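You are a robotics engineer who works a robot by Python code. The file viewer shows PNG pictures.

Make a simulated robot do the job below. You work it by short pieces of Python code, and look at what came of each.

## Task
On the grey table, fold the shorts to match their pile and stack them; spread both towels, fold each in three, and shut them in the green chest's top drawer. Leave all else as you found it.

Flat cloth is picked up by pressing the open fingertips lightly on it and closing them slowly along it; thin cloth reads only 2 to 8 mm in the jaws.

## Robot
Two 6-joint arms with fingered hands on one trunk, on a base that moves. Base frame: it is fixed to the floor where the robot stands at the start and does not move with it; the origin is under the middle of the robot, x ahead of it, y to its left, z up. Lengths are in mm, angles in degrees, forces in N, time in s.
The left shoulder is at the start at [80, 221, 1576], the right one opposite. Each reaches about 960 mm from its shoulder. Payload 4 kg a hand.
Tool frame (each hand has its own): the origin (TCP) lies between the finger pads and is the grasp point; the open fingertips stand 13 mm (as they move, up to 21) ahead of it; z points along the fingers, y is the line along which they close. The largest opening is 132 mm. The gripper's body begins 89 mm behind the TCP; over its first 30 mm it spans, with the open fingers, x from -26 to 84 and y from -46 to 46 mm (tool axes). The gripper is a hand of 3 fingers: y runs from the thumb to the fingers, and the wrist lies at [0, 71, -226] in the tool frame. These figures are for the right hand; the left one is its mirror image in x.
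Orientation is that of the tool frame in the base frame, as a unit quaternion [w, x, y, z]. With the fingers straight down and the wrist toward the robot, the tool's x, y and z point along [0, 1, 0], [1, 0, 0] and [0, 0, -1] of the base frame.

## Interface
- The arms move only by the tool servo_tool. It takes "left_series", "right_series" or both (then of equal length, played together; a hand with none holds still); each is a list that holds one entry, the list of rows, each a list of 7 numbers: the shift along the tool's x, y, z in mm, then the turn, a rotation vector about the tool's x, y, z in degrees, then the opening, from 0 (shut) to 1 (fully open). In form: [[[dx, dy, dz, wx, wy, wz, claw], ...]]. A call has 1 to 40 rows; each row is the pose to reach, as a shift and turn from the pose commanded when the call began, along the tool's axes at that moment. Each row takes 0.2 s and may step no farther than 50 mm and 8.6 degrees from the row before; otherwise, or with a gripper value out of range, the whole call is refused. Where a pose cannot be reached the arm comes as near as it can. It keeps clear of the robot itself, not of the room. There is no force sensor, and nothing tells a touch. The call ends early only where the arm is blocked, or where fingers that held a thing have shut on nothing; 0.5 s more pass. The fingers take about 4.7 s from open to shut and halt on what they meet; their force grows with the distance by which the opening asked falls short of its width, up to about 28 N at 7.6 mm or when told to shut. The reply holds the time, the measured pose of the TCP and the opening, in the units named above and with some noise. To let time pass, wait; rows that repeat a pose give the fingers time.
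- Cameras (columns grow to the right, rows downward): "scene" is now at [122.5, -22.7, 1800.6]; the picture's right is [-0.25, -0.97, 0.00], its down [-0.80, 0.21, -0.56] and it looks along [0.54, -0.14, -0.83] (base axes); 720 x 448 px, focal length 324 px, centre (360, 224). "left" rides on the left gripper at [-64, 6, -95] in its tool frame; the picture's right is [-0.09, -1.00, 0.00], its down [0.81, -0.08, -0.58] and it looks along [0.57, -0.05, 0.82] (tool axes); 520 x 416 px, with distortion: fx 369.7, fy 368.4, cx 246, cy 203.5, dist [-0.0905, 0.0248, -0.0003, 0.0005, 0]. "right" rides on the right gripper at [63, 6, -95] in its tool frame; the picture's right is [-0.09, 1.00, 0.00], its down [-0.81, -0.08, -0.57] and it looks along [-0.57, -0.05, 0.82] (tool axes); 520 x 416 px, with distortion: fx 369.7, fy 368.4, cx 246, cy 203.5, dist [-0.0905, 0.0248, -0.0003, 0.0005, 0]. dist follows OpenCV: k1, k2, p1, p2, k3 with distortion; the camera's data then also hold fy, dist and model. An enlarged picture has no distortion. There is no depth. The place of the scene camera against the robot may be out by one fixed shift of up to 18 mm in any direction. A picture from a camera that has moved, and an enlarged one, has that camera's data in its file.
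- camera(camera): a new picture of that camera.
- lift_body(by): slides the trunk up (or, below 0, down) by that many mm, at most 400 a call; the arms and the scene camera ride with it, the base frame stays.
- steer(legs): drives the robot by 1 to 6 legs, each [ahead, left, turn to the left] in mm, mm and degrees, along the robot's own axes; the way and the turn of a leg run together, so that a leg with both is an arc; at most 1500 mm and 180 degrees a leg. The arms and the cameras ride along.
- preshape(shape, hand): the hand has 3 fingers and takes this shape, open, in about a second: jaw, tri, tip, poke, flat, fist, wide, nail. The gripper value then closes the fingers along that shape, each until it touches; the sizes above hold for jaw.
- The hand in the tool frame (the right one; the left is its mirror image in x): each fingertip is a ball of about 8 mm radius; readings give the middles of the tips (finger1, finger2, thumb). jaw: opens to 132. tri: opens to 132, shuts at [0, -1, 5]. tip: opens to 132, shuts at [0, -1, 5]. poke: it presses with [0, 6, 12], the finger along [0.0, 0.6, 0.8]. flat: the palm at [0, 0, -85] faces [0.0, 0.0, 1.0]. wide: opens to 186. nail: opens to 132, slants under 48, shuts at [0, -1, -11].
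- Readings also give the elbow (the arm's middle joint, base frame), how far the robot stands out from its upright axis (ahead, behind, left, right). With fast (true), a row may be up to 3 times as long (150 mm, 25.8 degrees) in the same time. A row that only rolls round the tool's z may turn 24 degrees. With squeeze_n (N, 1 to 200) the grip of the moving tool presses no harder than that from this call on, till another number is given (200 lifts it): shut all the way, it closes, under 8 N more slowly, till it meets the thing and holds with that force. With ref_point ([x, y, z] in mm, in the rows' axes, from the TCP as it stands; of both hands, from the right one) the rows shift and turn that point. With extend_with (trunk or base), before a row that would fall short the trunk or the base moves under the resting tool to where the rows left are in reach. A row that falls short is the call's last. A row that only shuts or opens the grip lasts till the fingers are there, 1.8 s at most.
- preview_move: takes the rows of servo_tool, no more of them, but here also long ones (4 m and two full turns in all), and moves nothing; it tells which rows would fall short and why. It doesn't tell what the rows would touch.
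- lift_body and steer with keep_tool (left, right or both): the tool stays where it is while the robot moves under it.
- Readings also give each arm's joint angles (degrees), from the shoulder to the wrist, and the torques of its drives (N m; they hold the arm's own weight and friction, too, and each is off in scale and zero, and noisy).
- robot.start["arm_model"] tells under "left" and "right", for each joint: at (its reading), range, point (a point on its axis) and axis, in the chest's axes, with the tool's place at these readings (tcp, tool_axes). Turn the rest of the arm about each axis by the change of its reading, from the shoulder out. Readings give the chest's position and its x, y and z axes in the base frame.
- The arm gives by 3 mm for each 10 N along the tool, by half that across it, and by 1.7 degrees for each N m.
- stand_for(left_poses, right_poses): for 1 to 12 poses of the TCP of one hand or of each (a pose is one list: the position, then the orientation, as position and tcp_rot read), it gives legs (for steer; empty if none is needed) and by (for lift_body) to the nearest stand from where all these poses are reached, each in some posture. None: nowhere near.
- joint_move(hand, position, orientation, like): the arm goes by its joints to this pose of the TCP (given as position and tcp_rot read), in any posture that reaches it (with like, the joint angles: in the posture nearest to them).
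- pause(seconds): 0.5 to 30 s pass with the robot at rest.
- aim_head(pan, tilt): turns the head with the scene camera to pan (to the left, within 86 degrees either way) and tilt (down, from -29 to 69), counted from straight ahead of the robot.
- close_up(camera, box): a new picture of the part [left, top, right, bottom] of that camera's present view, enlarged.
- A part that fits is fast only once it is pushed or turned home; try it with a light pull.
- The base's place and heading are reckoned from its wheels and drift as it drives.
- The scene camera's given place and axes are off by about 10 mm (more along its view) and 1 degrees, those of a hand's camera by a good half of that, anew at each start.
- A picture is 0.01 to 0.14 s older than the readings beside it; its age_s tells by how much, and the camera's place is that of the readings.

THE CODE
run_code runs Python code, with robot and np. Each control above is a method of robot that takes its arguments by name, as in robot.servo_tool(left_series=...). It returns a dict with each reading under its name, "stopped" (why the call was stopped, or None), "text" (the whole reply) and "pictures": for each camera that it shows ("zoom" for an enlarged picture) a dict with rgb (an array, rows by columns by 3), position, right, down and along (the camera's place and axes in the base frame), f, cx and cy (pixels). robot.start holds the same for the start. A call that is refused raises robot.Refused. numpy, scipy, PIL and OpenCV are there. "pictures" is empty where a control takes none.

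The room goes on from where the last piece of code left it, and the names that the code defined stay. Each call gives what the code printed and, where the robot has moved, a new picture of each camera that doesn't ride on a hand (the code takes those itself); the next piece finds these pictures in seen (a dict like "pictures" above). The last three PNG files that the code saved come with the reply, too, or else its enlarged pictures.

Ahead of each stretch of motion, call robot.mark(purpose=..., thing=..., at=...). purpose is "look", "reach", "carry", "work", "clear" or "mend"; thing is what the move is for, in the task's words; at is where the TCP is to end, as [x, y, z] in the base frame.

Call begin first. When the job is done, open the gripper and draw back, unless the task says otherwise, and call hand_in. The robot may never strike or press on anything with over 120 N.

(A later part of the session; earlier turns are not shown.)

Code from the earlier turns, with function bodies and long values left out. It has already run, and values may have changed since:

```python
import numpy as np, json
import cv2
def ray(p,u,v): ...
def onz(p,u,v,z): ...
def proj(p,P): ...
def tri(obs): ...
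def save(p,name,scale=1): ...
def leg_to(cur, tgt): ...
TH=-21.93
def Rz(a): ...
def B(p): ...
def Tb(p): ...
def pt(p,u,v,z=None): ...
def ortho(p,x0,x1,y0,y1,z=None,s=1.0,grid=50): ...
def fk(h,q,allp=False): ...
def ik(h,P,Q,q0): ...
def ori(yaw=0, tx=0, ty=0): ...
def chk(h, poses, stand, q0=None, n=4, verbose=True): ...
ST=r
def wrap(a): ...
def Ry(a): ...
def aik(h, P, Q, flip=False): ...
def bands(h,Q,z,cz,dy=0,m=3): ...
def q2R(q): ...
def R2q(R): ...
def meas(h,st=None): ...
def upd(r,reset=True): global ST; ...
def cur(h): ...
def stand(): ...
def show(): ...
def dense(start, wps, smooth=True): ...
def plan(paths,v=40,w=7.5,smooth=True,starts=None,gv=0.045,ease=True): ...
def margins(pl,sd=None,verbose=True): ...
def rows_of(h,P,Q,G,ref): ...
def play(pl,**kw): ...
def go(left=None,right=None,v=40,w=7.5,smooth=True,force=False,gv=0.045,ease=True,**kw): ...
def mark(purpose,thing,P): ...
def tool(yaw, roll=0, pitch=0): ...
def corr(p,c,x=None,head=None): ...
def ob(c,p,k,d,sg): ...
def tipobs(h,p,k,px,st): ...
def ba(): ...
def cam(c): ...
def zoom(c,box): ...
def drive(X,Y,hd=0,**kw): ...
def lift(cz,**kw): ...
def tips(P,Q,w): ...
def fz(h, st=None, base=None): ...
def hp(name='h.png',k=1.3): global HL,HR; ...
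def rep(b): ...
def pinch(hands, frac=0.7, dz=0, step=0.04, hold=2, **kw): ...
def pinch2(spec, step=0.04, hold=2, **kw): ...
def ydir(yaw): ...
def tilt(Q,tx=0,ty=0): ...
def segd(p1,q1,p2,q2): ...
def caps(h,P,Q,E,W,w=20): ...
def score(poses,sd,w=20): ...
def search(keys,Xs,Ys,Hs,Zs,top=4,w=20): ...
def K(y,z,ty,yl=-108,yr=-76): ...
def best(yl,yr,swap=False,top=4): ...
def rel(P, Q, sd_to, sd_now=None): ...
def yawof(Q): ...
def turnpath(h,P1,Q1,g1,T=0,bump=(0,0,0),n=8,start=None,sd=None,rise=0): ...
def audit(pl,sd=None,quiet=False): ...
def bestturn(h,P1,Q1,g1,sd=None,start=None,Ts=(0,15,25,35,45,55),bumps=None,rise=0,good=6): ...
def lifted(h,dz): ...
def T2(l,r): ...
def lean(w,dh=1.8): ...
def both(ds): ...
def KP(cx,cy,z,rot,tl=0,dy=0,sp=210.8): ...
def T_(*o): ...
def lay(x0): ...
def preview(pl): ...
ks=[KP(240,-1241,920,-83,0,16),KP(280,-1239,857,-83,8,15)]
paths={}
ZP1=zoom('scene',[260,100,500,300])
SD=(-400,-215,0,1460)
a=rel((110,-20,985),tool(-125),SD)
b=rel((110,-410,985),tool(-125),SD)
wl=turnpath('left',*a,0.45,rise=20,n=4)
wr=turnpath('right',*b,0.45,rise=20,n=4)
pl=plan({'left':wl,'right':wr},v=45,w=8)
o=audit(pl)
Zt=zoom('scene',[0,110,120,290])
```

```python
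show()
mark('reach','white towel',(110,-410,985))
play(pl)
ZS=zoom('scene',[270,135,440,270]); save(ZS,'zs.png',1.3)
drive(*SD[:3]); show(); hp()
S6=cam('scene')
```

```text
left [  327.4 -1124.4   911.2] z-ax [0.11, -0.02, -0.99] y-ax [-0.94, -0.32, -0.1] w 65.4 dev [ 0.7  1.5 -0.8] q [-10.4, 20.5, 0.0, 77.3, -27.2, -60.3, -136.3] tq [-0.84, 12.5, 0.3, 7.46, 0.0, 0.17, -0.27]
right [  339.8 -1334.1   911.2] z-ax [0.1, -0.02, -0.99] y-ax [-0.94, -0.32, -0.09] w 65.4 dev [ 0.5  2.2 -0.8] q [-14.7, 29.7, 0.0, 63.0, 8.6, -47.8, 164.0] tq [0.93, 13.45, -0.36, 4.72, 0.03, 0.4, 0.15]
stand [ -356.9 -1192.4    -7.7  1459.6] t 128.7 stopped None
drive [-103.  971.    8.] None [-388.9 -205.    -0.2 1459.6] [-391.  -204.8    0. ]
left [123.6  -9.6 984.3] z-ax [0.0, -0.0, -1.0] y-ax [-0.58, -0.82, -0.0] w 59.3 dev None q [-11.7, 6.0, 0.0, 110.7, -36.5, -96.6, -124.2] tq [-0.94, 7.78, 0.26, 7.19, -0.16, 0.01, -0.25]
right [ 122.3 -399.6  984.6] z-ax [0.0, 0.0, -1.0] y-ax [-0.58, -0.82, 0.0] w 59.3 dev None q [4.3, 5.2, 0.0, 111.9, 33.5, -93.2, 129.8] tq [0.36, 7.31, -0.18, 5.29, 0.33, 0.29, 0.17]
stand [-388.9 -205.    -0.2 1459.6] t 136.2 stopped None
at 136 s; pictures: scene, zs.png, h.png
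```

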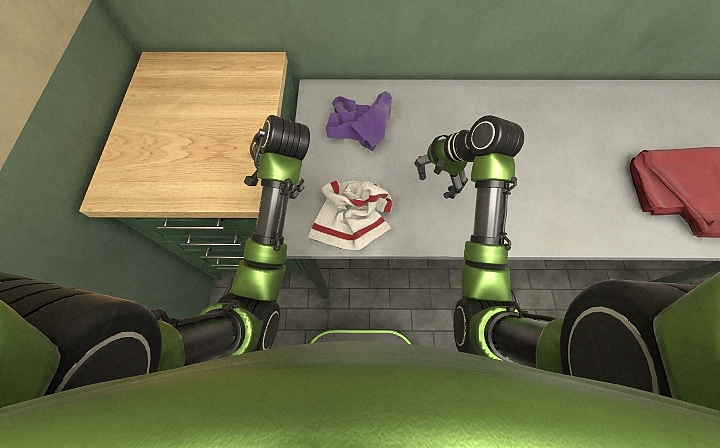

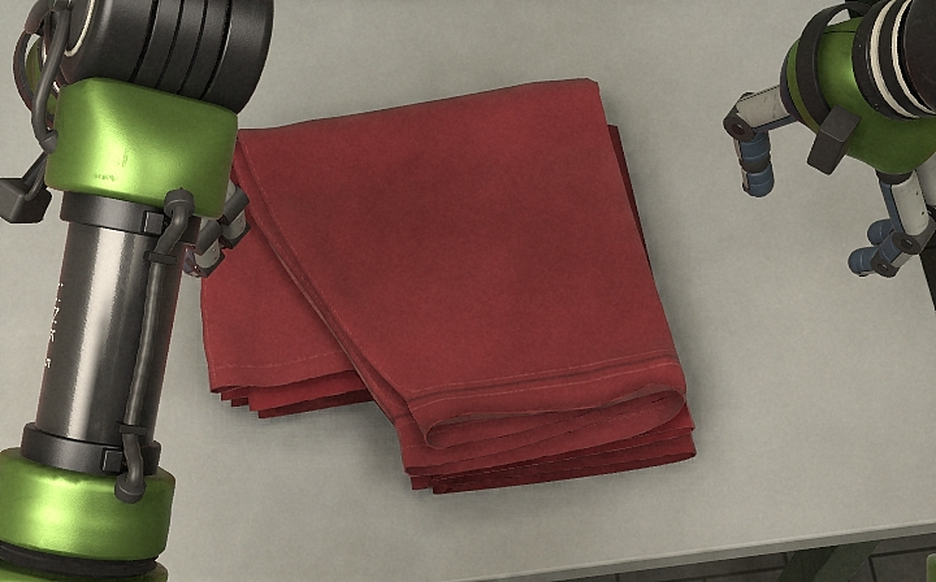

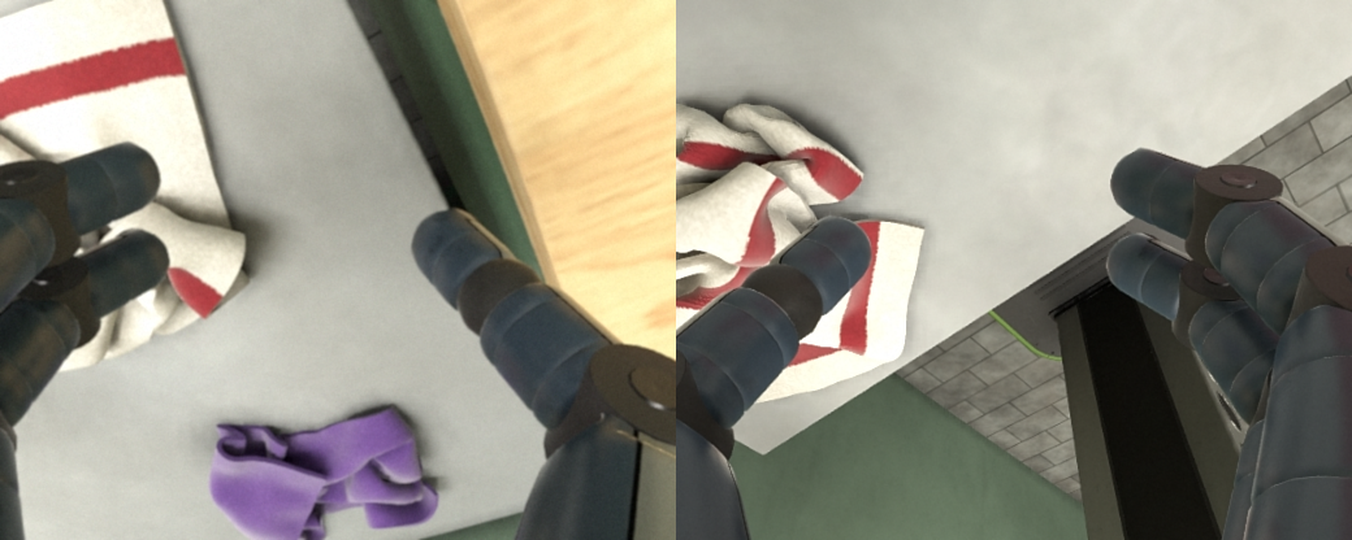

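```python
ZW=zoom('scene',[295,172,410,256]); save(ZW,'zw.png',1.7)
ZV=zoom('scene',[310,85,410,158]); save(ZV,'zv.png',1.7)
ZVL=zoom('left',[150,300,350,416]); save(ZVL,'zvl.png',1.7)
print('table corners',pt(S6,300,80),pt(S6,600,80),pt(S6,600,259),pt(S6,320,259), 'R cam',pt(HR,(765-676)/1.3,455/1.3),pt(HR,(1000-676)/1.3,303/1.3),pt(HR,(1300-676)/1.3,108/1.3))
```

```text
table corners [689.2  19.  800. ] [  680.5 -1111.1   800. ] [ -21.3 -899.2  800. ] [-17.6 -89.7 800. ] R cam [ -9.7  24.5 800. ] [ -10.9 -293.2  800. ] [ -13.4 -528.2  800. ]
at 136 s; pictures: zw.png, zv.png, zvl.png
```

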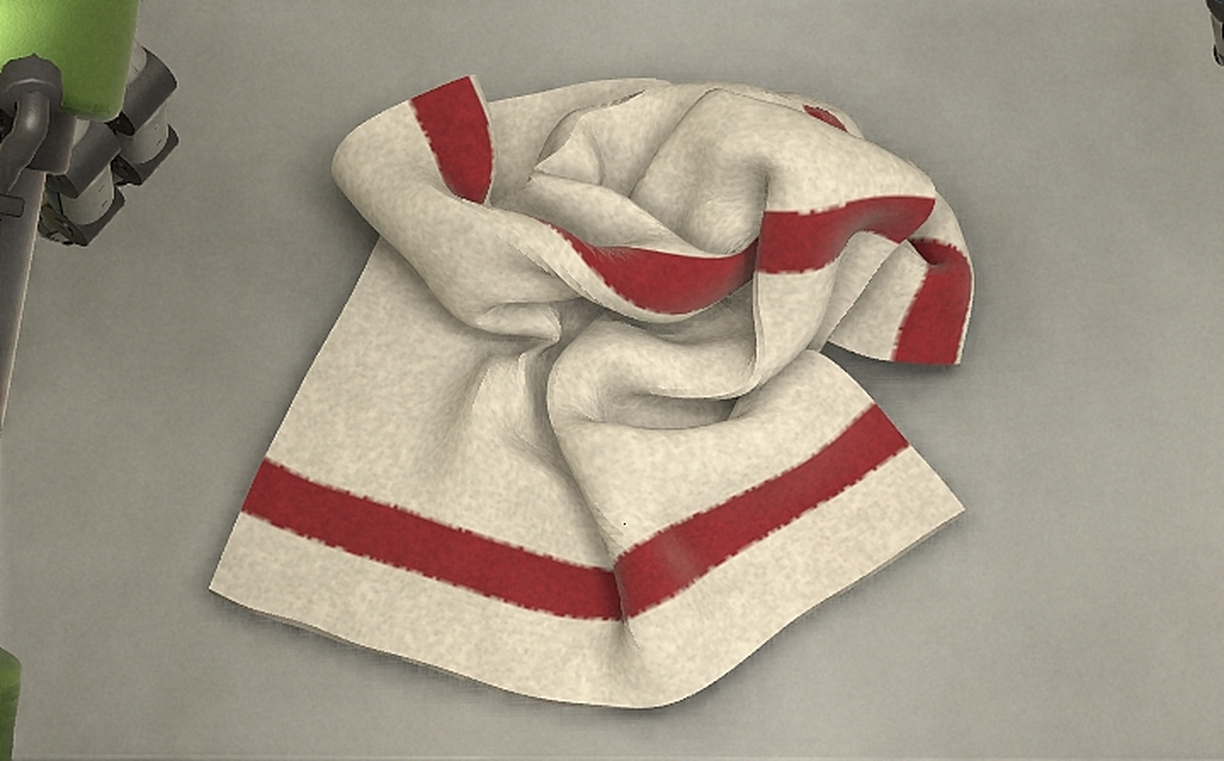

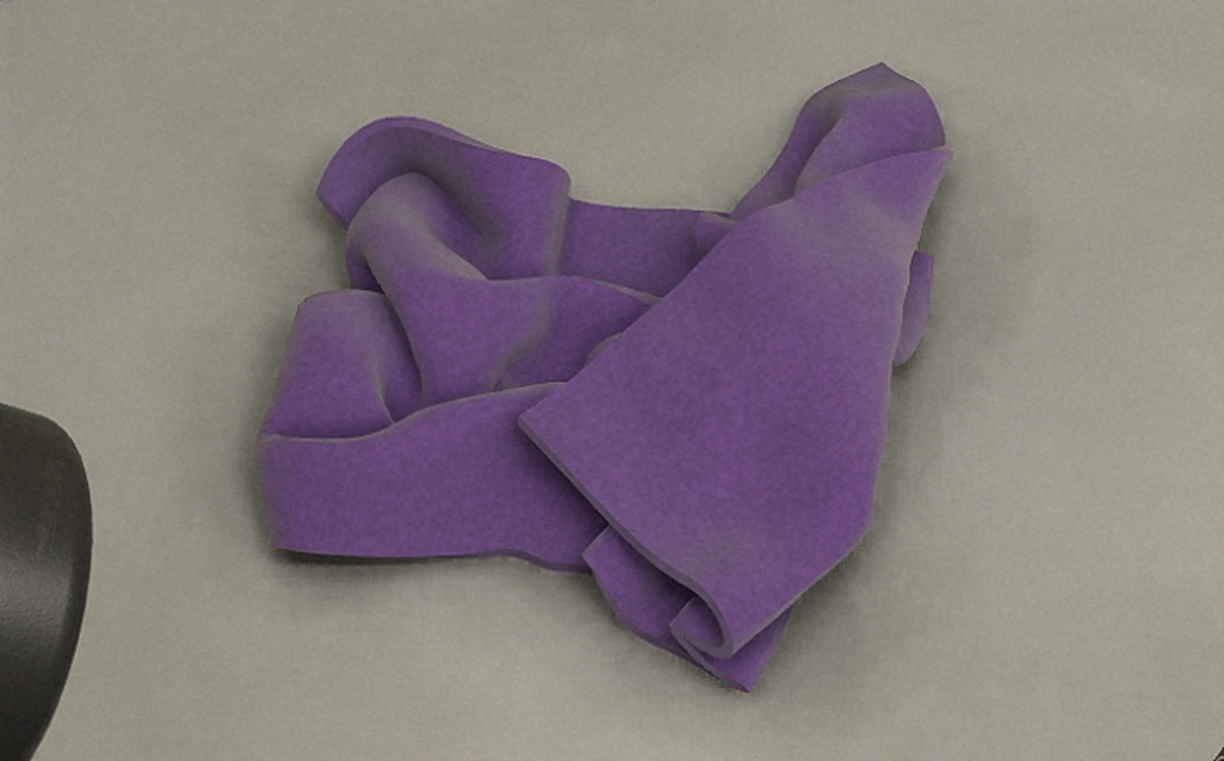

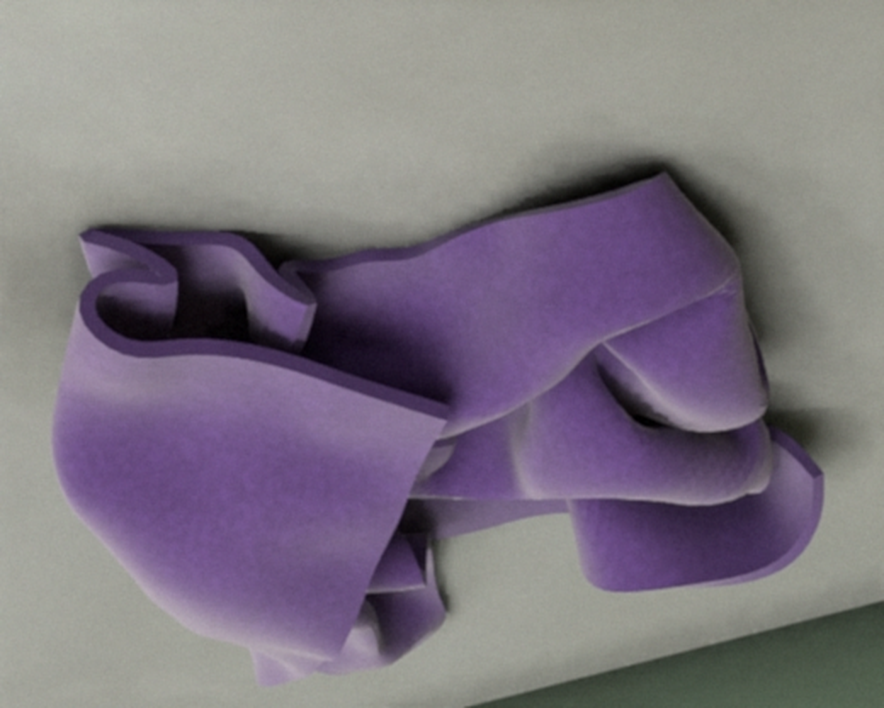

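```python
k=1.3; kz=1.7
eW=np.array([pt(ZW,u/kz,v/kz,803) for u,v in [(209,589),(330,635),(480,680),(650,708),(720,680),(830,595),(966,510)]]); print(eW, np.linalg.norm(np.diff(eW,axis=0),axis=1).sum())
print('side edges',pt(ZW,267/kz,458/kz,803),pt(ZW,875/kz,403/kz,803))
print('R cam corner',pt(HR,(925-676)/k,227/k,803),T_((HR,(925-676)/k,227/k),(ZW,966/kz,510/kz)))
print('L cam stripe',pt(HL,175/k,38/k,803),pt(ZW,243/kz,511/kz,803),T_((HL,175/k,38/k),(ZW,243/kz,511/kz)))
print('purple top corner',T_((ZV,519/kz,420/kz),(ZVL,447/kz,412/kz)),'left',T_((ZV,275/kz,548/kz),(ZVL,665/kz,175/kz)),'near',T_((ZV,750/kz,690/kz),(ZVL,83/kz,235/kz)))
print('chest top',pt(S6,287,52,895),pt(S6,258,216,895),pt(S6,80,212,895),pt(S6,142,52,895))
for yl in (-170,-178,-186):
  for Y in (-205,-120):
    s=score({'left':((62,-88,815),tool(yl)),'right':((85,-262,815),tool(-150))},(-389,Y,0,1460),45); print(yl,Y,np.round(s[:3]),s[3])
```

```text
[[  50.   -51.3  803. ]
 [  33.7  -91.8  803. ]
 [  17.9 -141.1  803. ]
 [   8.1 -196.1  803. ]
 [  17.5 -218.8  803. ]
 [  46.9 -255.1  803. ]
 [  76.9 -300.9  803. ]] 277.3201453053276
side edges [ 97.  -67.9 803. ] [ 116.3 -271.9  803. ]
R cam corner [  74.3 -299.4  803. ] (array([  75.5, -300.8,  806. ]), [0.2, 0.2])
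L cam stripe [ 74.1 -63.6 803. ] [ 77.8 -60.9 803. ] (array([ 74.5, -61.7, 809.8]), [0.5, 0.5])
purple top corner (array([ 436.9, -177.8,  839.1]), [0.9, 0.9]) left (array([414.5, -96.5, 805.3]), [0.0, 0.0]) near (array([ 357.1, -251.4,  804.3]), [0.5, 0.5])
chest top [720.   50.9 895. ] [ 76.2  74.1 895. ] [ 91.  569.8 895. ] [724.3 568.1 895. ]
-170 -205 [ 4. 75. 28.] {'left': array([ -20.8,   -8. ,   97.1,  -23.6,  -55.5, -141.6]), 'right': array([-20.9,  -2.9,  91.9,   7.8, -49.5, 167.9])}
-170 -120 [21. 75. 21.] {'left': array([ -33.3,   -2.1,   91. ,  -30.4,  -61.1, -128.4]), 'right': array([ -7.4,  -6.1,  95.1,  18.2, -52.6, 151. ])}
-178 -205 [ 4. 85. 28.] {'left': array([ -19.2,   -8.7,   97.7,  -17.2,  -52.1, -152.7]), 'right': array([-20.9,  -2.9,  91.9,   7.8, -49.5, 167.9])}
-178 -120 [21. 85. 22.] {'left': array([ -32.1,   -3. ,   92.1,  -25.6,  -56.8, -138. ]), 'right': array([ -7.4,  -6.1,  95.1,  18.2, -52.6, 151. ])}
-186 -205 [ 4. 86. 28.] {'left': array([ -17.5,   -9.1,   98.1,   -9.7,  -49.8, -164.8]), 'right': array([-20.9,  -2.9,  91.9,   7.8, -49.5, 167.9])}
-186 -120 [21. 86. 23.] {'left': array([ -30.7,   -3.8,   92.8,  -19.7,  -53.2, -148.5]), 'right': array([ -7.4,  -6.1,  95.1,  18.2, -52.6, 151. ])}
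at 136 s; pictures: none, as the robot has not moved
```

```python
w=43; hs=w/2+8.0
Ql=tool(-182,0,lean(w,-1.2)); Qr=tool(-148,0,lean(w,-1.2))
gl=np.array([24,-79,0])-ydir(-182)*hs; gr=np.array([52,-285,0])-ydir(-148)*hs; print(gl,gr)
up=np.array([0,0,1.])
L=[((85,-55,915),tool(-160),0.38),(gl+up*850,Ql,w/132),(gl+up*832,)]; R=[((95,-325,915),tool(-140),0.38),(gr+up*850,Qr,w/132),(gr+up*832,)]
pl=plan({'left':L,'right':R},v=[42,32,15],w=8); o=audit(pl); assert o[:,0].min()>0
mark('reach','white towel',gr+up*813)
play(pl); hp()
```

```text
[ 53.5 -80.    0. ] [  77.  -269.4    0. ]
10 rows: joint 7.2@7 arms 102@7 body 28@5 lowest housing 890
at 139 s; pictures: scene, h.png
```

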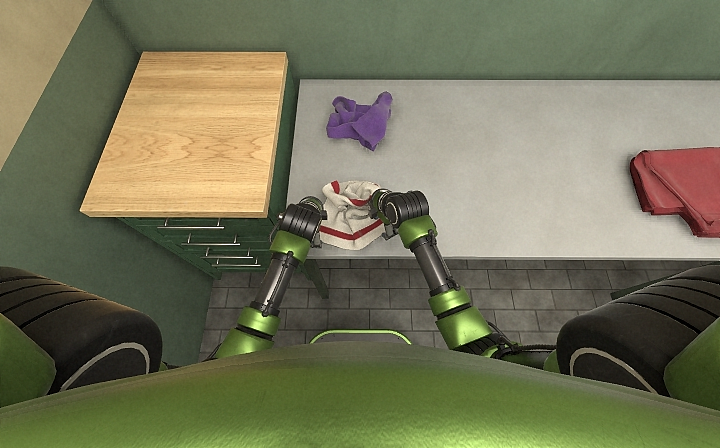

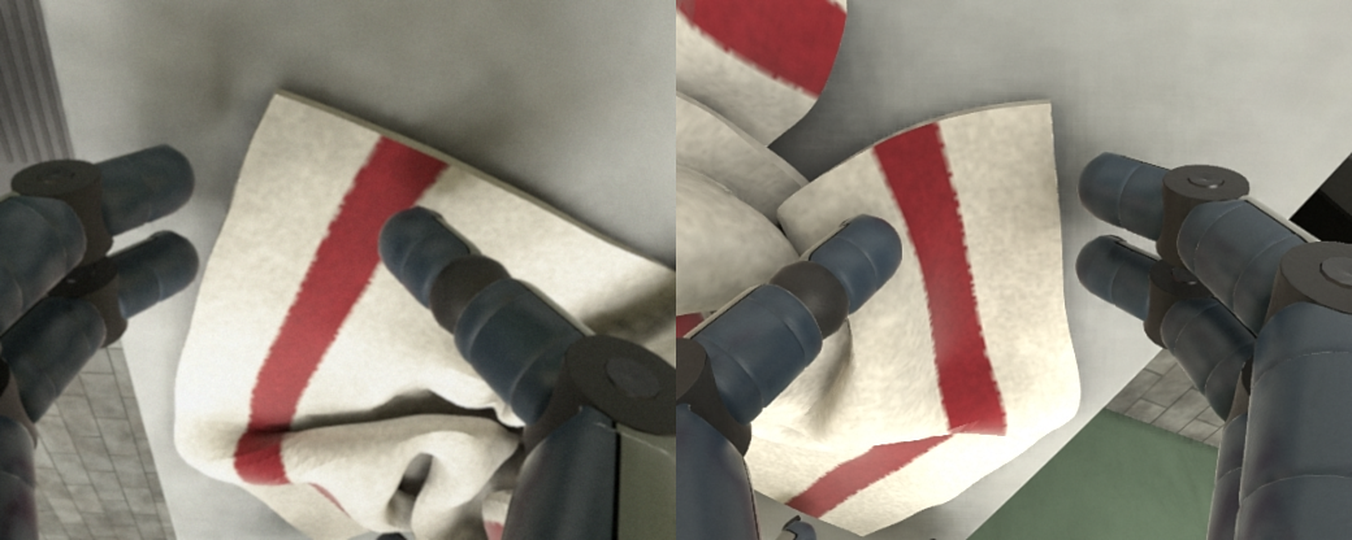

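```python
def overlay(ps,name='h.png',k=1.3):
    ims=[]
    for p,pts in ps:
        im=np.ascontiguousarray(cv2.resize(p['rgb'].astype(np.uint8),None,fx=k,fy=k,interpolation=cv2.INTER_CUBIC))
        for uv in proj(p,B(np.array(pts)))*k: cv2.circle(im,(int(uv[0]),int(uv[1])),6,(0,255,0),2)
        ims.append(im)
    save(np.hstack(ims),name)
k=1.3
eL=np.array([pt(HL,u/k,v/k,804) for u,v in [(275,95),(245,160),(222,220),(380,138)]]); eR=np.array([pt(HR,(u-676)/k,v/k,804) for u,v in [(1051,105),(1056,170),(1062,240),(940,126)]])
tl=tips(gl+up*813.5,Ql,w); tr=tips(gr+up*813.5,Qr,w); print(eL,tl,eR,tr,sep='\n')
def outside(e,t):
    d=(e[2]-e[0])[:2]; d/=np.linalg.norm(d); n=np.array([d[1],-d[0]]); n*=np.sign(n@(e[0]-e[3])[:2]); return ((t[:,:2]-e[0,:2])@n).round(1),((t[:,:2]-e[0,:2])@d).round(1)
print(outside(eL,tl),outside(eR,tr))
```

```text
[[ 46.8 -52.9 804. ]
 [ 38.6 -71.1 804. ]
 [ 31.1 -90.6 804. ]
 [ 75.  -63.1 804. ]]
[[ 23.9 -91.  807.9]
 [ 24.7 -67.  807.9]
 [ 83.8 -81.1 810.1]]
[[  74.4 -298.2  804. ]
 [  64.  -283.   804. ]
 [  50.6 -263.9  804. ]
 [  97.9 -280.   804. ]]
[[  58.6 -295.   807.9]
 [  45.9 -274.7  807.9]
 [ 102.8 -253.3  810.1]]
(array([  6.5,  15. , -45. ]), array([44. , 21.6, 11.8])) (array([ 11.1,  10. , -48.9]), array([11.6, 35.6, 20.7]))
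at 139 s; pictures: none, as the robot has not moved
```

```python
gl=gl+[-4,1,0]
go(left=[(gl+up*820,),(gl+up*810,)],right=[(gr+up*820,),(gr+up*810,)],v=[10,5]); rep(ST)
mark('work','white towel',gr+up*812)
pinch2({'left':dict(frac=-0.6,dh=-1.2,dz=0),'right':dict(frac=-0.6,dh=-1.2,dz=0)}); rep(ST); hp()
```

```text
[('left', -0.0, [49.5, -77.6, 815.2], [-0.0, 1.4, 5.2], 44.1), ('right', -0.0, [77.7, -267.7, 815.5], [0.7, 1.7, 5.5], 42.9)]
[('left', -0.0, [58.9, -78.1, 812.6], [-1.6, 1.3, 2.6], 12.5), ('right', -0.0, [85.2, -263.5, 813.1], [-1.3, 0.0, 3.1], 16.0)]
at 143 s; pictures: scene, h.png
```

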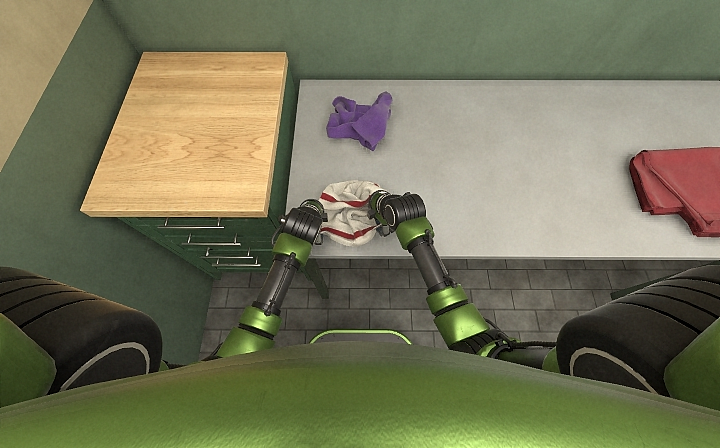

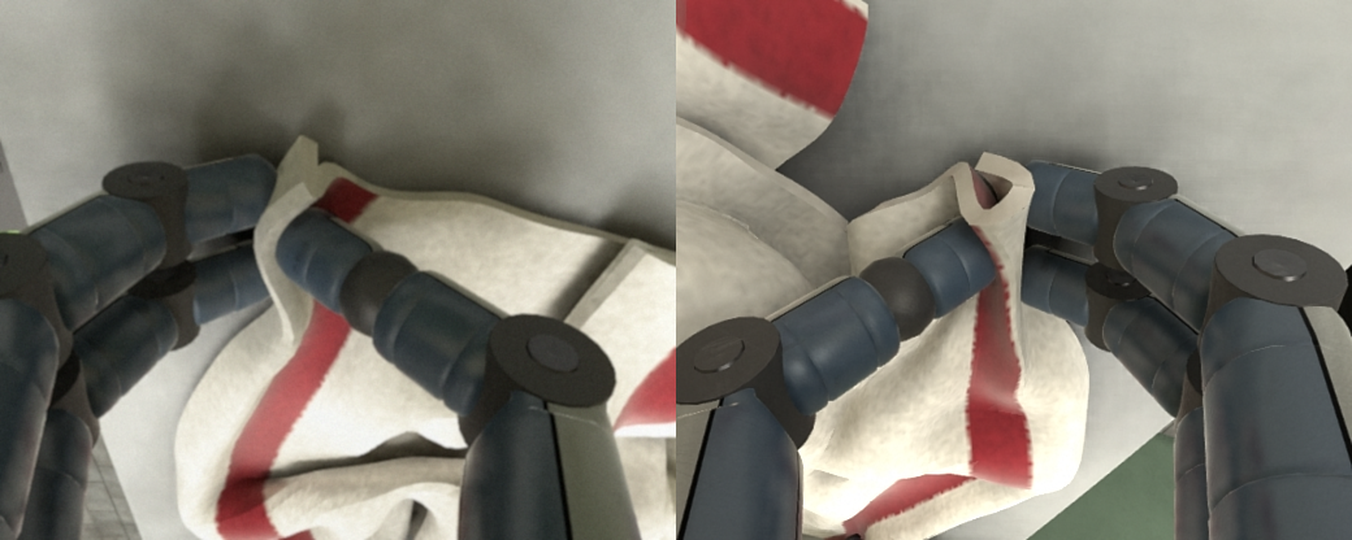

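```python
def pair(X,Yc,z,sp,yl,yr,tx=0): return {'left':((X,Yc+sp/2,z),tilt(tool(yl),tx)),'right':((X,Yc-sp/2,z),tilt(tool(yr),tx))}
def gopair(ks,v=35,w=7,check=True,**kw):
    paths={h:[(*k_[h],k_.get('g')) for k_ in ks] for h in('left','right')}; pl=plan(paths,v=v,w=w); o=audit(pl)
    if check: assert o[:,0].min()>0 and o[:,1].min()>0 and o[:,2].min()>-5,'limits'
    return play(pl,**kw)
mark('work','white towel',(250,-370,1290))
gopair([pair(85,-178,880,200,-178,-150,5),pair(160,-215,1030,222,-174,-152,12),pair(250,-255,1170,230,-172,-155,20)],v=[25,35,35])
lift(1585); show(); hp()
Z7=zoom('scene',[270,40,490,260]); save(Z7,'z.png',1.3)
```

```text
15 rows: joint 5.7@3 arms 101@0 body 28@3 lowest housing 874
lift None [-388.2 -203.7   -0.2 1585.1]
left [ 249.6 -139.  1295. ] z-ax [0.34, -0.01, -0.94] y-ax [-0.93, -0.14, -0.34] w 10.3 dev None q [-21.4, 24.0, 0.0, 113.6, -23.6, -81.4, -158.3] tq [1.06, 12.2, 0.29, 6.06, -0.27, 0.39, -0.53]
right [ 249.8 -368.9 1295.4] z-ax [0.34, -0.0, -0.94] y-ax [-0.85, -0.42, -0.31] w 14.1 dev None q [-3.9, 21.5, 0.0, 118.3, 12.8, -82.1, 160.3] tq [0.58, 10.83, -0.48, 4.1, -0.26, 0.53, 0.04]
stand [-388.2 -203.7   -0.2 1585.1] t 148.2 stopped None
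at 149 s; pictures: scene, h.png, z.png
```

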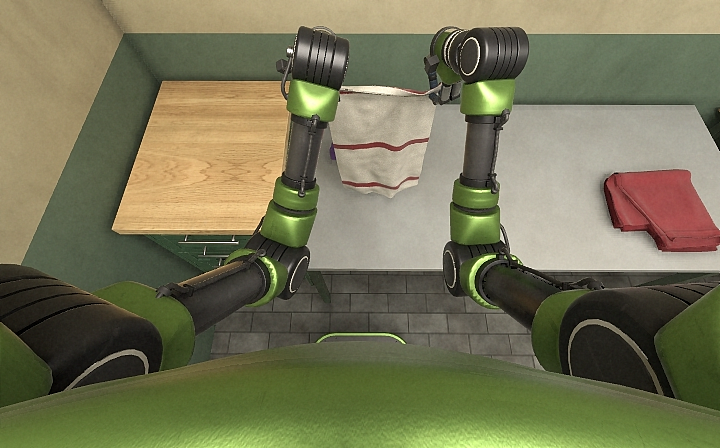

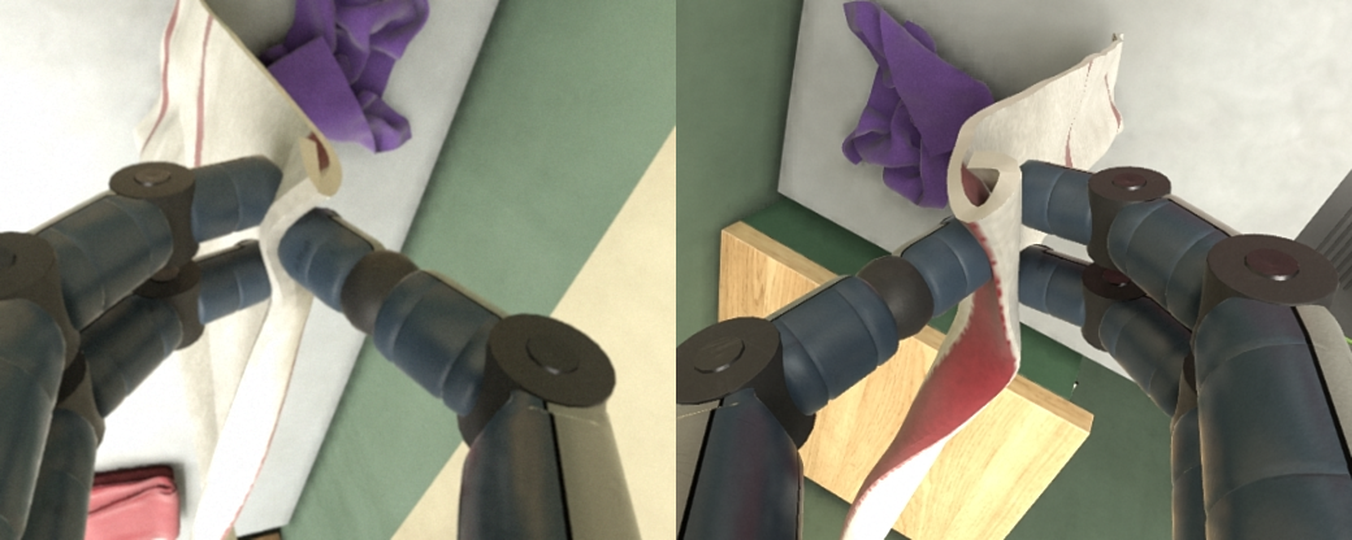

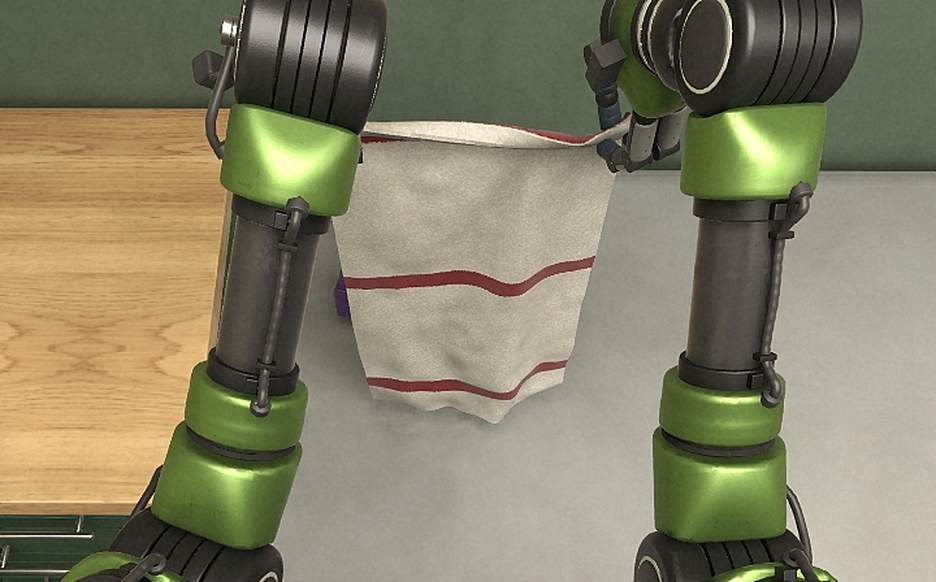

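```python
show()
k=1.3
print('bottom right',T_((Z7,564/k,381/k),(HR,(1118-676)/k,37/k)))
def onx(p,u,v,X):
    o,d=ray(p,u,v); o=Tb(o); d=Rz(-TH)@d; return o+d*(X-o[0])/d[0]
for n,(u,v) in dict(bl=(372,398),br=(564,381),bm=(497,423),mid_l=(343,283),mid_r=(594,262),top_m=(500,147)).items(): print(n,onx(Z7,u/k,v/k,255))
a=zoom('right',[200,0,400,180]); save(a,'z.png',1.2)
```

```text
left [ 249.6 -139.  1295. ] z-ax [0.34, -0.01, -0.94] y-ax [-0.93, -0.14, -0.34] w 10.3 dev None q [-21.4, 24.0, 0.0, 113.6, -23.6, -81.4, -158.3] tq [1.06, 12.2, 0.29, 6.06, -0.27, 0.39, -0.53]
right [ 249.8 -368.9 1295.4] z-ax [0.34, -0.0, -0.94] y-ax [-0.85, -0.42, -0.31] w 14.1 dev None q [-3.9, 21.5, 0.0, 118.3, 12.8, -82.1, 160.3] tq [0.58, 10.83, -0.48, 4.1, -0.26, 0.53, 0.04]
stand [-388.2 -203.7   -0.2 1585.1] t 148.2 stopped None
bottom right (array([ 274.8, -396.8,  857.9]), [3.2, 3.2])
bl [ 255.  -149.3  847.4]
br [ 255.  -393.5  888.3]
bm [ 255.  -318.4  776.7]
mid_l [ 255.  -130.8 1089.3]
mid_r [ 255.  -387.6 1121.6]
top_m [ 255.  -279.1 1274.3]
at 153 s; pictures: z.png
```

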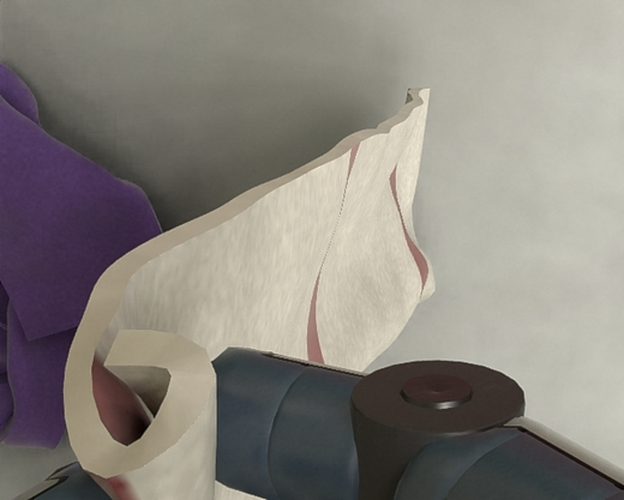

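```python
mark('carry','white towel',(303,-915,1295))
drive(-338,-750)
Yc=(meas('left')[0][1]+meas('right')[0][1])/2; print(Yc,stand())
ks=[pair(450,Yc,1285,238,-172,-155,22),pair(550,Yc,1255,238,-172,-155,25),pair(480,Yc,1200,238,-172,-156,25),pair(280,Yc,1010,238,-173,-157,28),pair(135,Yc,870,238,-174,-157,35),pair(88,Yc,828,238,-174,-157,38)]
pl=plan({h:[k_[h] for k_ in ks] for h in('left','right')},v=[40,30,30,40,35,22]); o=audit(pl); print(o.round(0).T[[0,2]])
```

```text
drive [  54. -545.    0.] None [-337.1 -749.6   -0.3 1584.8] [-340.6 -750.5    0. ]
-799.5253509714173 (np.float64(-337.1195363229879), np.float64(-749.6492234567935), -0.27000000000001023, np.float64(1584.8))
28 rows: joint -2.6@27 arms 127@0 body 4@27 lowest housing 865
[[ 12.  13.  15.  16.  17.  19.  22.  26.  26.  24.  23.  22.  23.  23.  24.  25.  27.  30.  35.  43.  56.  54.  50.  24.  11.   3.  -1.  -3.]
 [ 96. 115. 134. 152. 169. 188. 206. 215. 208. 188. 164. 143. 120.  98.  77.  59.  45.  35.  29.  27.  24.  22.  21.  18.  14.  10.   5.   4.]]
at 156 s; pictures: scene
```

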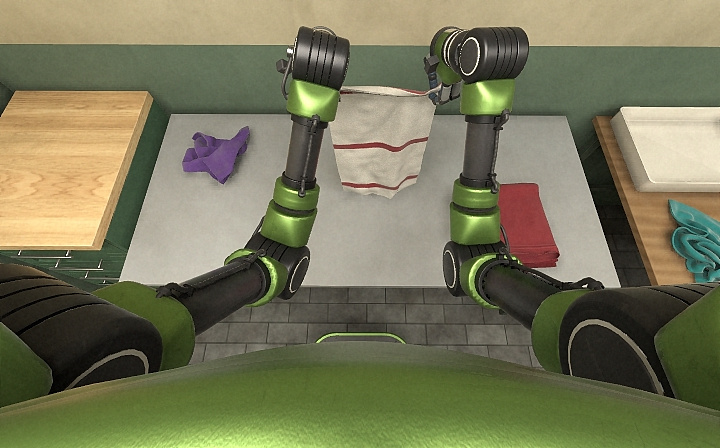

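```python
def qpath(pl,h,step=2):
    sd=stand(); Rs=Rz(sd[2]); c=np.array([sd[0],sd[1],sd[3]])
    for i in list(range(0,len(pl[h][0]),step))+[len(pl[h][0])-1]:
        a=aik(h,Rs.T@(pl[h][0][i]-c),Rs.T@pl[h][1][i]); print(i,pl[h][0][i],None if a[0] is None else a[0].round(0))
for te,yl,yr in [(20,-170,-155),(25,-165,-150),(15,-172,-157)]:
    ks=[pair(450,Yc,1285,238,-172,-155,22),pair(550,Yc,1255,238,-172,-155,25),pair(480,Yc,1200,238,-172,-156,25),pair(280,Yc,1010,238,yl,yr,te),pair(135,Yc,870,238,yl,yr,te),pair(88,Yc,826,238,yl,yr,te)]
    pl=plan({h:[k_[h] for k_ in ks] for h in('left','right')},v=[40,30,30,40,35,22]); o=audit(pl)
    sd=stand(); print([score(k_,sd)[3] for k_ in ks[-2:]])
```

```text
28 rows: joint 12.2@0 arms 127@0 body 15@27 lowest housing 878
[{'left': array([-32.6,  -7.1,  77.5, -65.9, -37.8, -92.5]), 'right': array([ -5.2, -13.2,  83.4,  44.4, -16.7, 120. ])}, {'left': array([-38.2,  -9. ,  70.9, -75.8, -39.9, -77. ]), 'right': array([ -6.3, -16.1,  77.2,  74.8, -11.1,  89.2])}]
28 rows: joint 12.2@0 arms 127@0 body 11@27 lowest housing 875
[{'left': array([-35.1,  -7.5,  75.5, -75.9, -42.1, -77.8]), 'right': array([ -4.2, -14.3,  82.2,  68.8, -16.5,  90.2])}, {'left': array([-41.2,  -8.8,  68.1, -83.1, -45.9, -63.9]), 'right': array([ -5.2, -16.8,  75.4, 102.6, -14.9,  55.6])}]
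28 rows: joint 12.2@0 arms 127@0 body 18@27 lowest housing 881
[{'left': array([ -30.6,   -6. ,   78.5,  -54.7,  -37.3, -105.7]), 'right': array([ -5.4, -11.5,  84. ,  29.7, -21.5, 137.2])}, {'left': array([-35.6,  -8.4,  72.6, -65.5, -37.2, -89.9]), 'right': array([ -6.5, -14.9,  78.5,  44.5, -13.8, 122.1])}]
at 156 s; pictures: none, as the robot has not moved
```

```python
te,yl,yr=20,-170,-155
ks=[pair(450,Yc,1285,238,-172,-155,22),pair(550,Yc,1255,238,-172,-155,25),pair(480,Yc,1200,238,-172,-156,25),pair(280,Yc,1010,238,yl,yr,te),pair(135,Yc,870,238,yl,yr,te),pair(88,Yc,826,238,yl,yr,te)]
mark('work','white towel',(88,Yc-119,826))
gopair(ks,v=[40,30,30,38,35,22]); show(); hp()
Z7=zoom('scene',[290,115,480,290]); save(Z7,'z.png',1.4)
```

```text
28 rows: joint 12.2@0 arms 127@0 body 15@27 lowest housing 878
left [  89.5 -683.9  827.2] z-ax [0.35, -0.0, -0.94] y-ax [-0.93, -0.17, -0.34] w 10.3 dev [ 1.5 -3.3  1.2] q [-38.4, -9.1, 0.0, 71.2, -75.7, -39.8, -77.1] tq [1.61, 1.75, 0.33, 4.79, -0.42, -1.35, -0.96]
right [  88.8 -918.2  825.6] z-ax [0.34, 0.0, -0.94] y-ax [-0.85, -0.42, -0.31] w 13.7 dev [ 0.8  0.4 -0.4] q [-6.5, -16.2, 0.0, 77.3, 75.5, -11.0, 88.7] tq [1.85, 1.23, -0.41, 4.58, -0.32, 1.02, -0.25]
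stand [-339.5 -751.7   -0.3 1584.8] t 162.7 stopped None
at 163 s; pictures: scene, h.png, z.png
```

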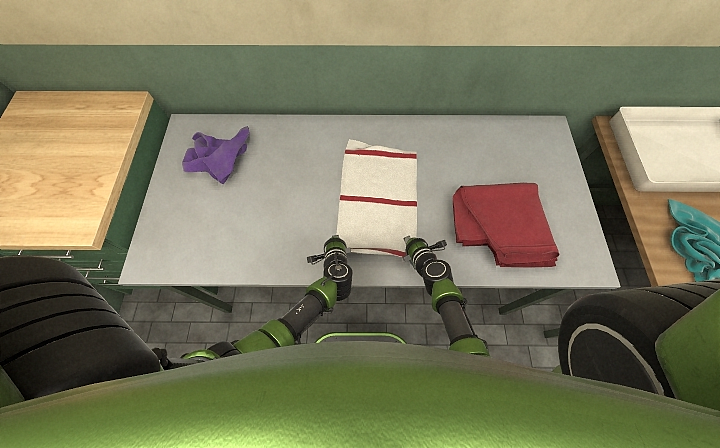

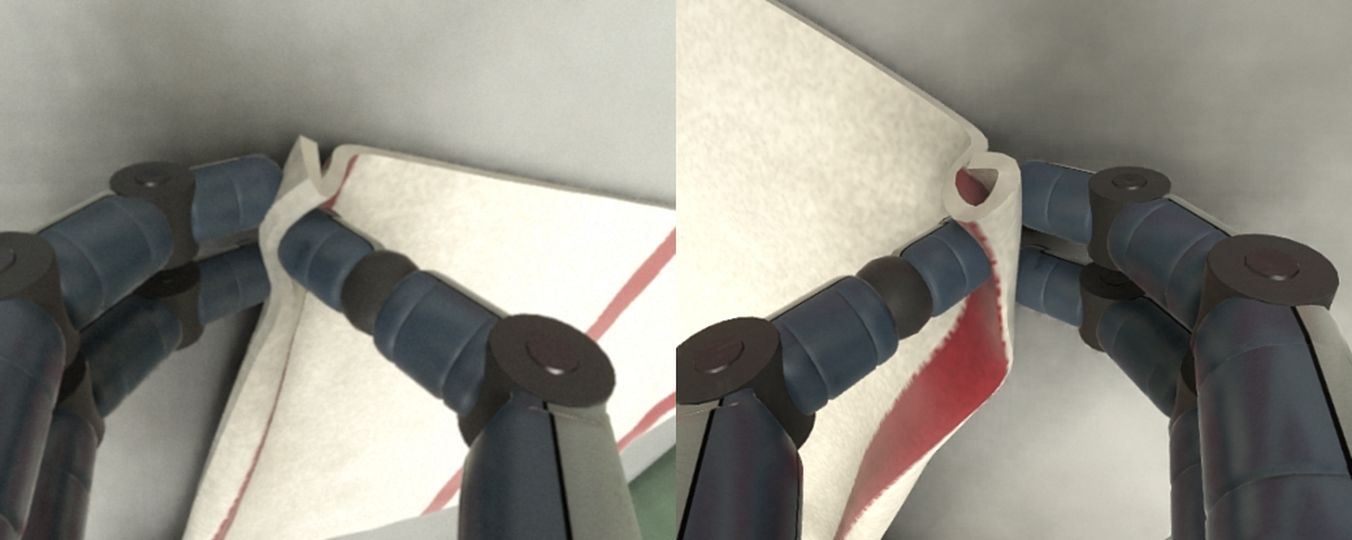

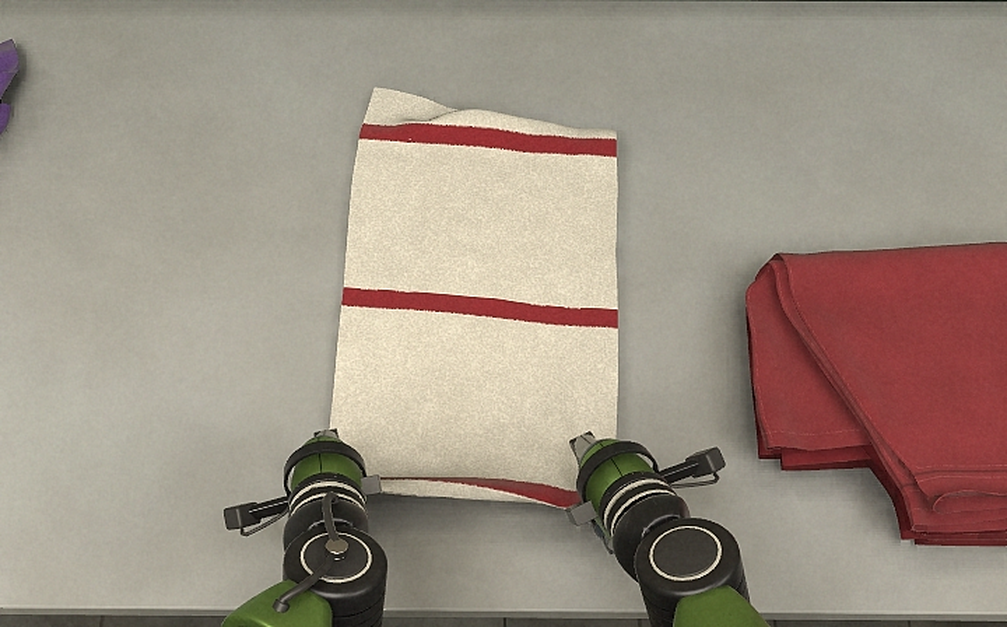

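```python
Z8=zoom('scene',[335,130,430,175]); save(Z8,'z.png',1.6)
save(ortho(Z7,0,620,-1050,-600,z=804,s=1.3),'o3.png')
```

```text
at 163 s; pictures: z.png, o3.png
```

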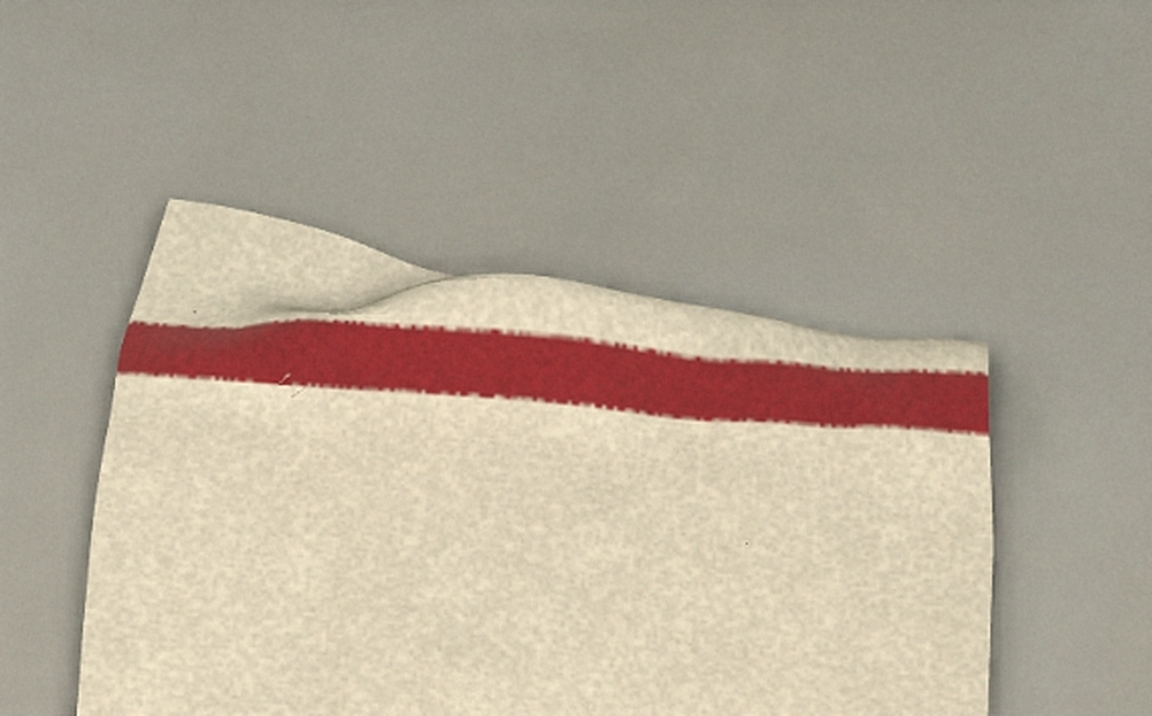

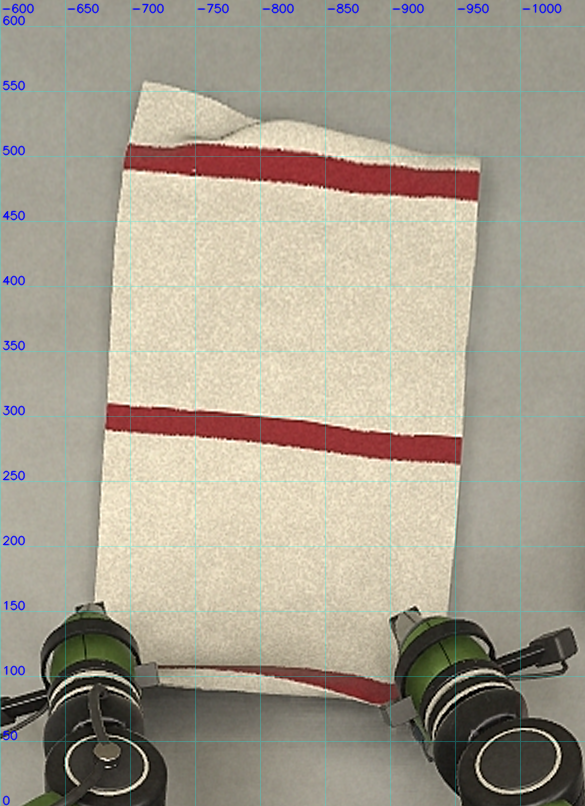

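```python
ks=[dict(pair(80,Yc,824,234,-170,-155,10),g=0.2),dict(pair(55,Yc,821,234,-170,-155,-3),g=0.24),dict(pair(15,Yc,821,234,-170,-155,-3),g=0.24),dict(pair(10,Yc,865,240,-165,-150,0),g=0.3)]
mark('clear','white towel',(10,Yc-120,865))
gopair(ks,v=[15,15,16,25]); hp()
Z7=zoom('scene',[290,115,480,290]); save(Z7,'z.png',1.4)
```

```text
13 rows: joint 24.6@9 arms 128@6 body 14@12 lowest housing 878
at 166 s; pictures: scene, h.png, z.png
```

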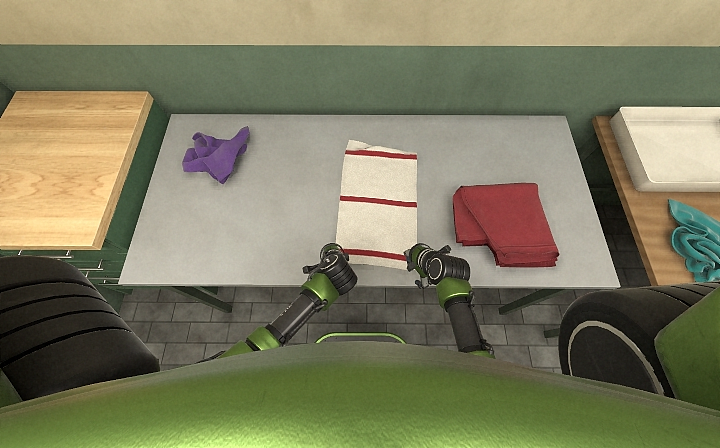

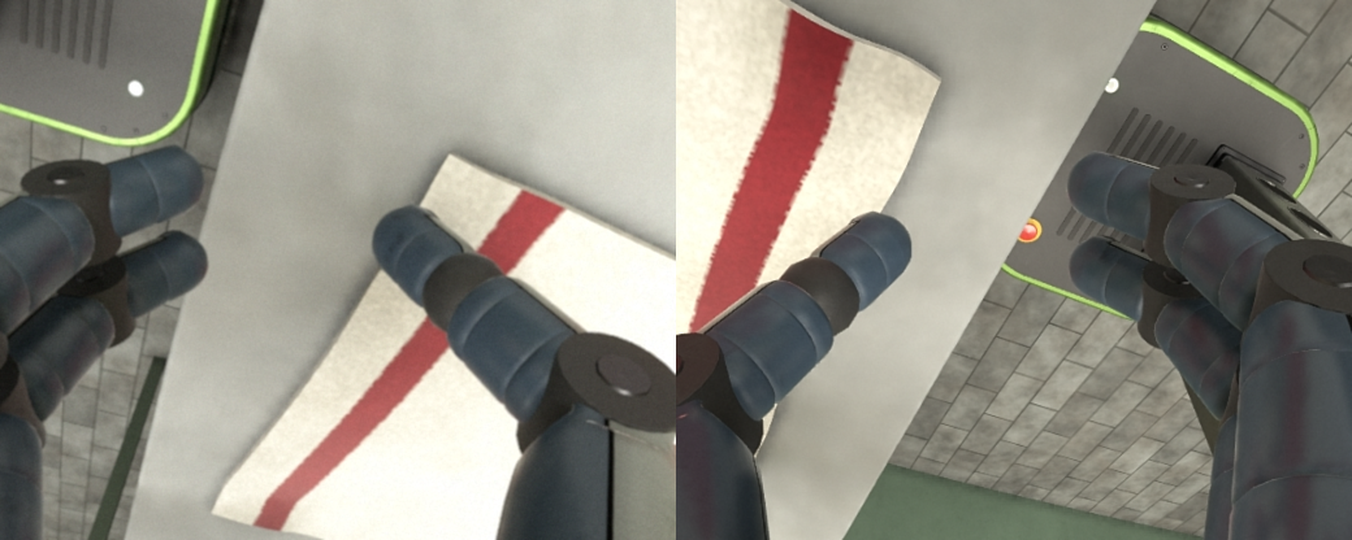

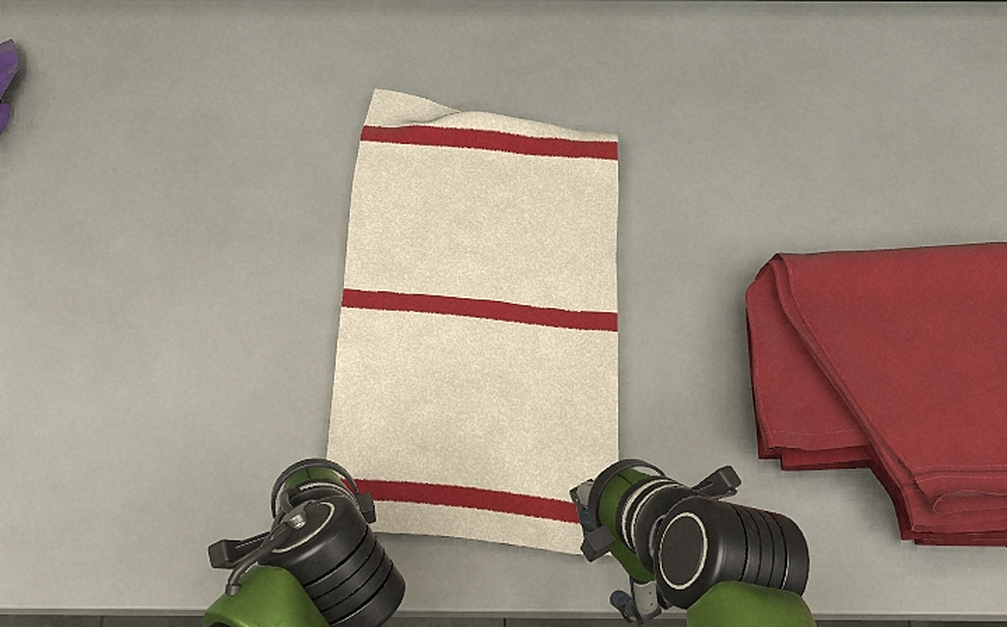

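```python
def lean_tool(yaw,tl): return tool(yaw,0,tl)   # fingers lean toward tool +y: thumb below
SD=(-285,-150,0,1450); QA=lean_tool(-41,45); dA=np.array([0.755,-0.656,0])
A=np.array([437,-178,839.])
pre=A+[-18,-20,0]-QA[:,2]*110
a=rel(pre,QA,SD); b=rel((230,-470,960),tool(-140),SD); print(pre,a[0],b[0])
print(score({'left':(A+[-10,-28,-3],QA),'right':((230,-470,960),tool(-140))},SD,40))
wl=bestturn('left',*a,0.3,Ts=(0,15,25),bumps=[(0,0,0),(0,0,40)]); wr=turnpath('right',*b,0.3)
pl=plan({'left':wl,'right':wr},v=45,w=8); o=audit(pl)
```

```text
[ 360.3 -147.   916.8] [ 305.9 -751.8 1051.6] [  174.1 -1074.2  1094.8]
(13.269200023372951, np.float64(217.6420617304839), np.float64(88.68421839313964), {'left': array([-20.3,  43.3,  25.4,   1.9, -64.2, -21.5]), 'right': array([ 20.5,   6.9, 106.7,  34.2, -90.9, 127.1])})
left turn: margin 20.4 tilt 0 bump (0, 0, 0)
18 rows: joint 20.4@15 arms 135@0 body 7@6 lowest housing 927
at 166 s; pictures: none, as the robot has not moved
```

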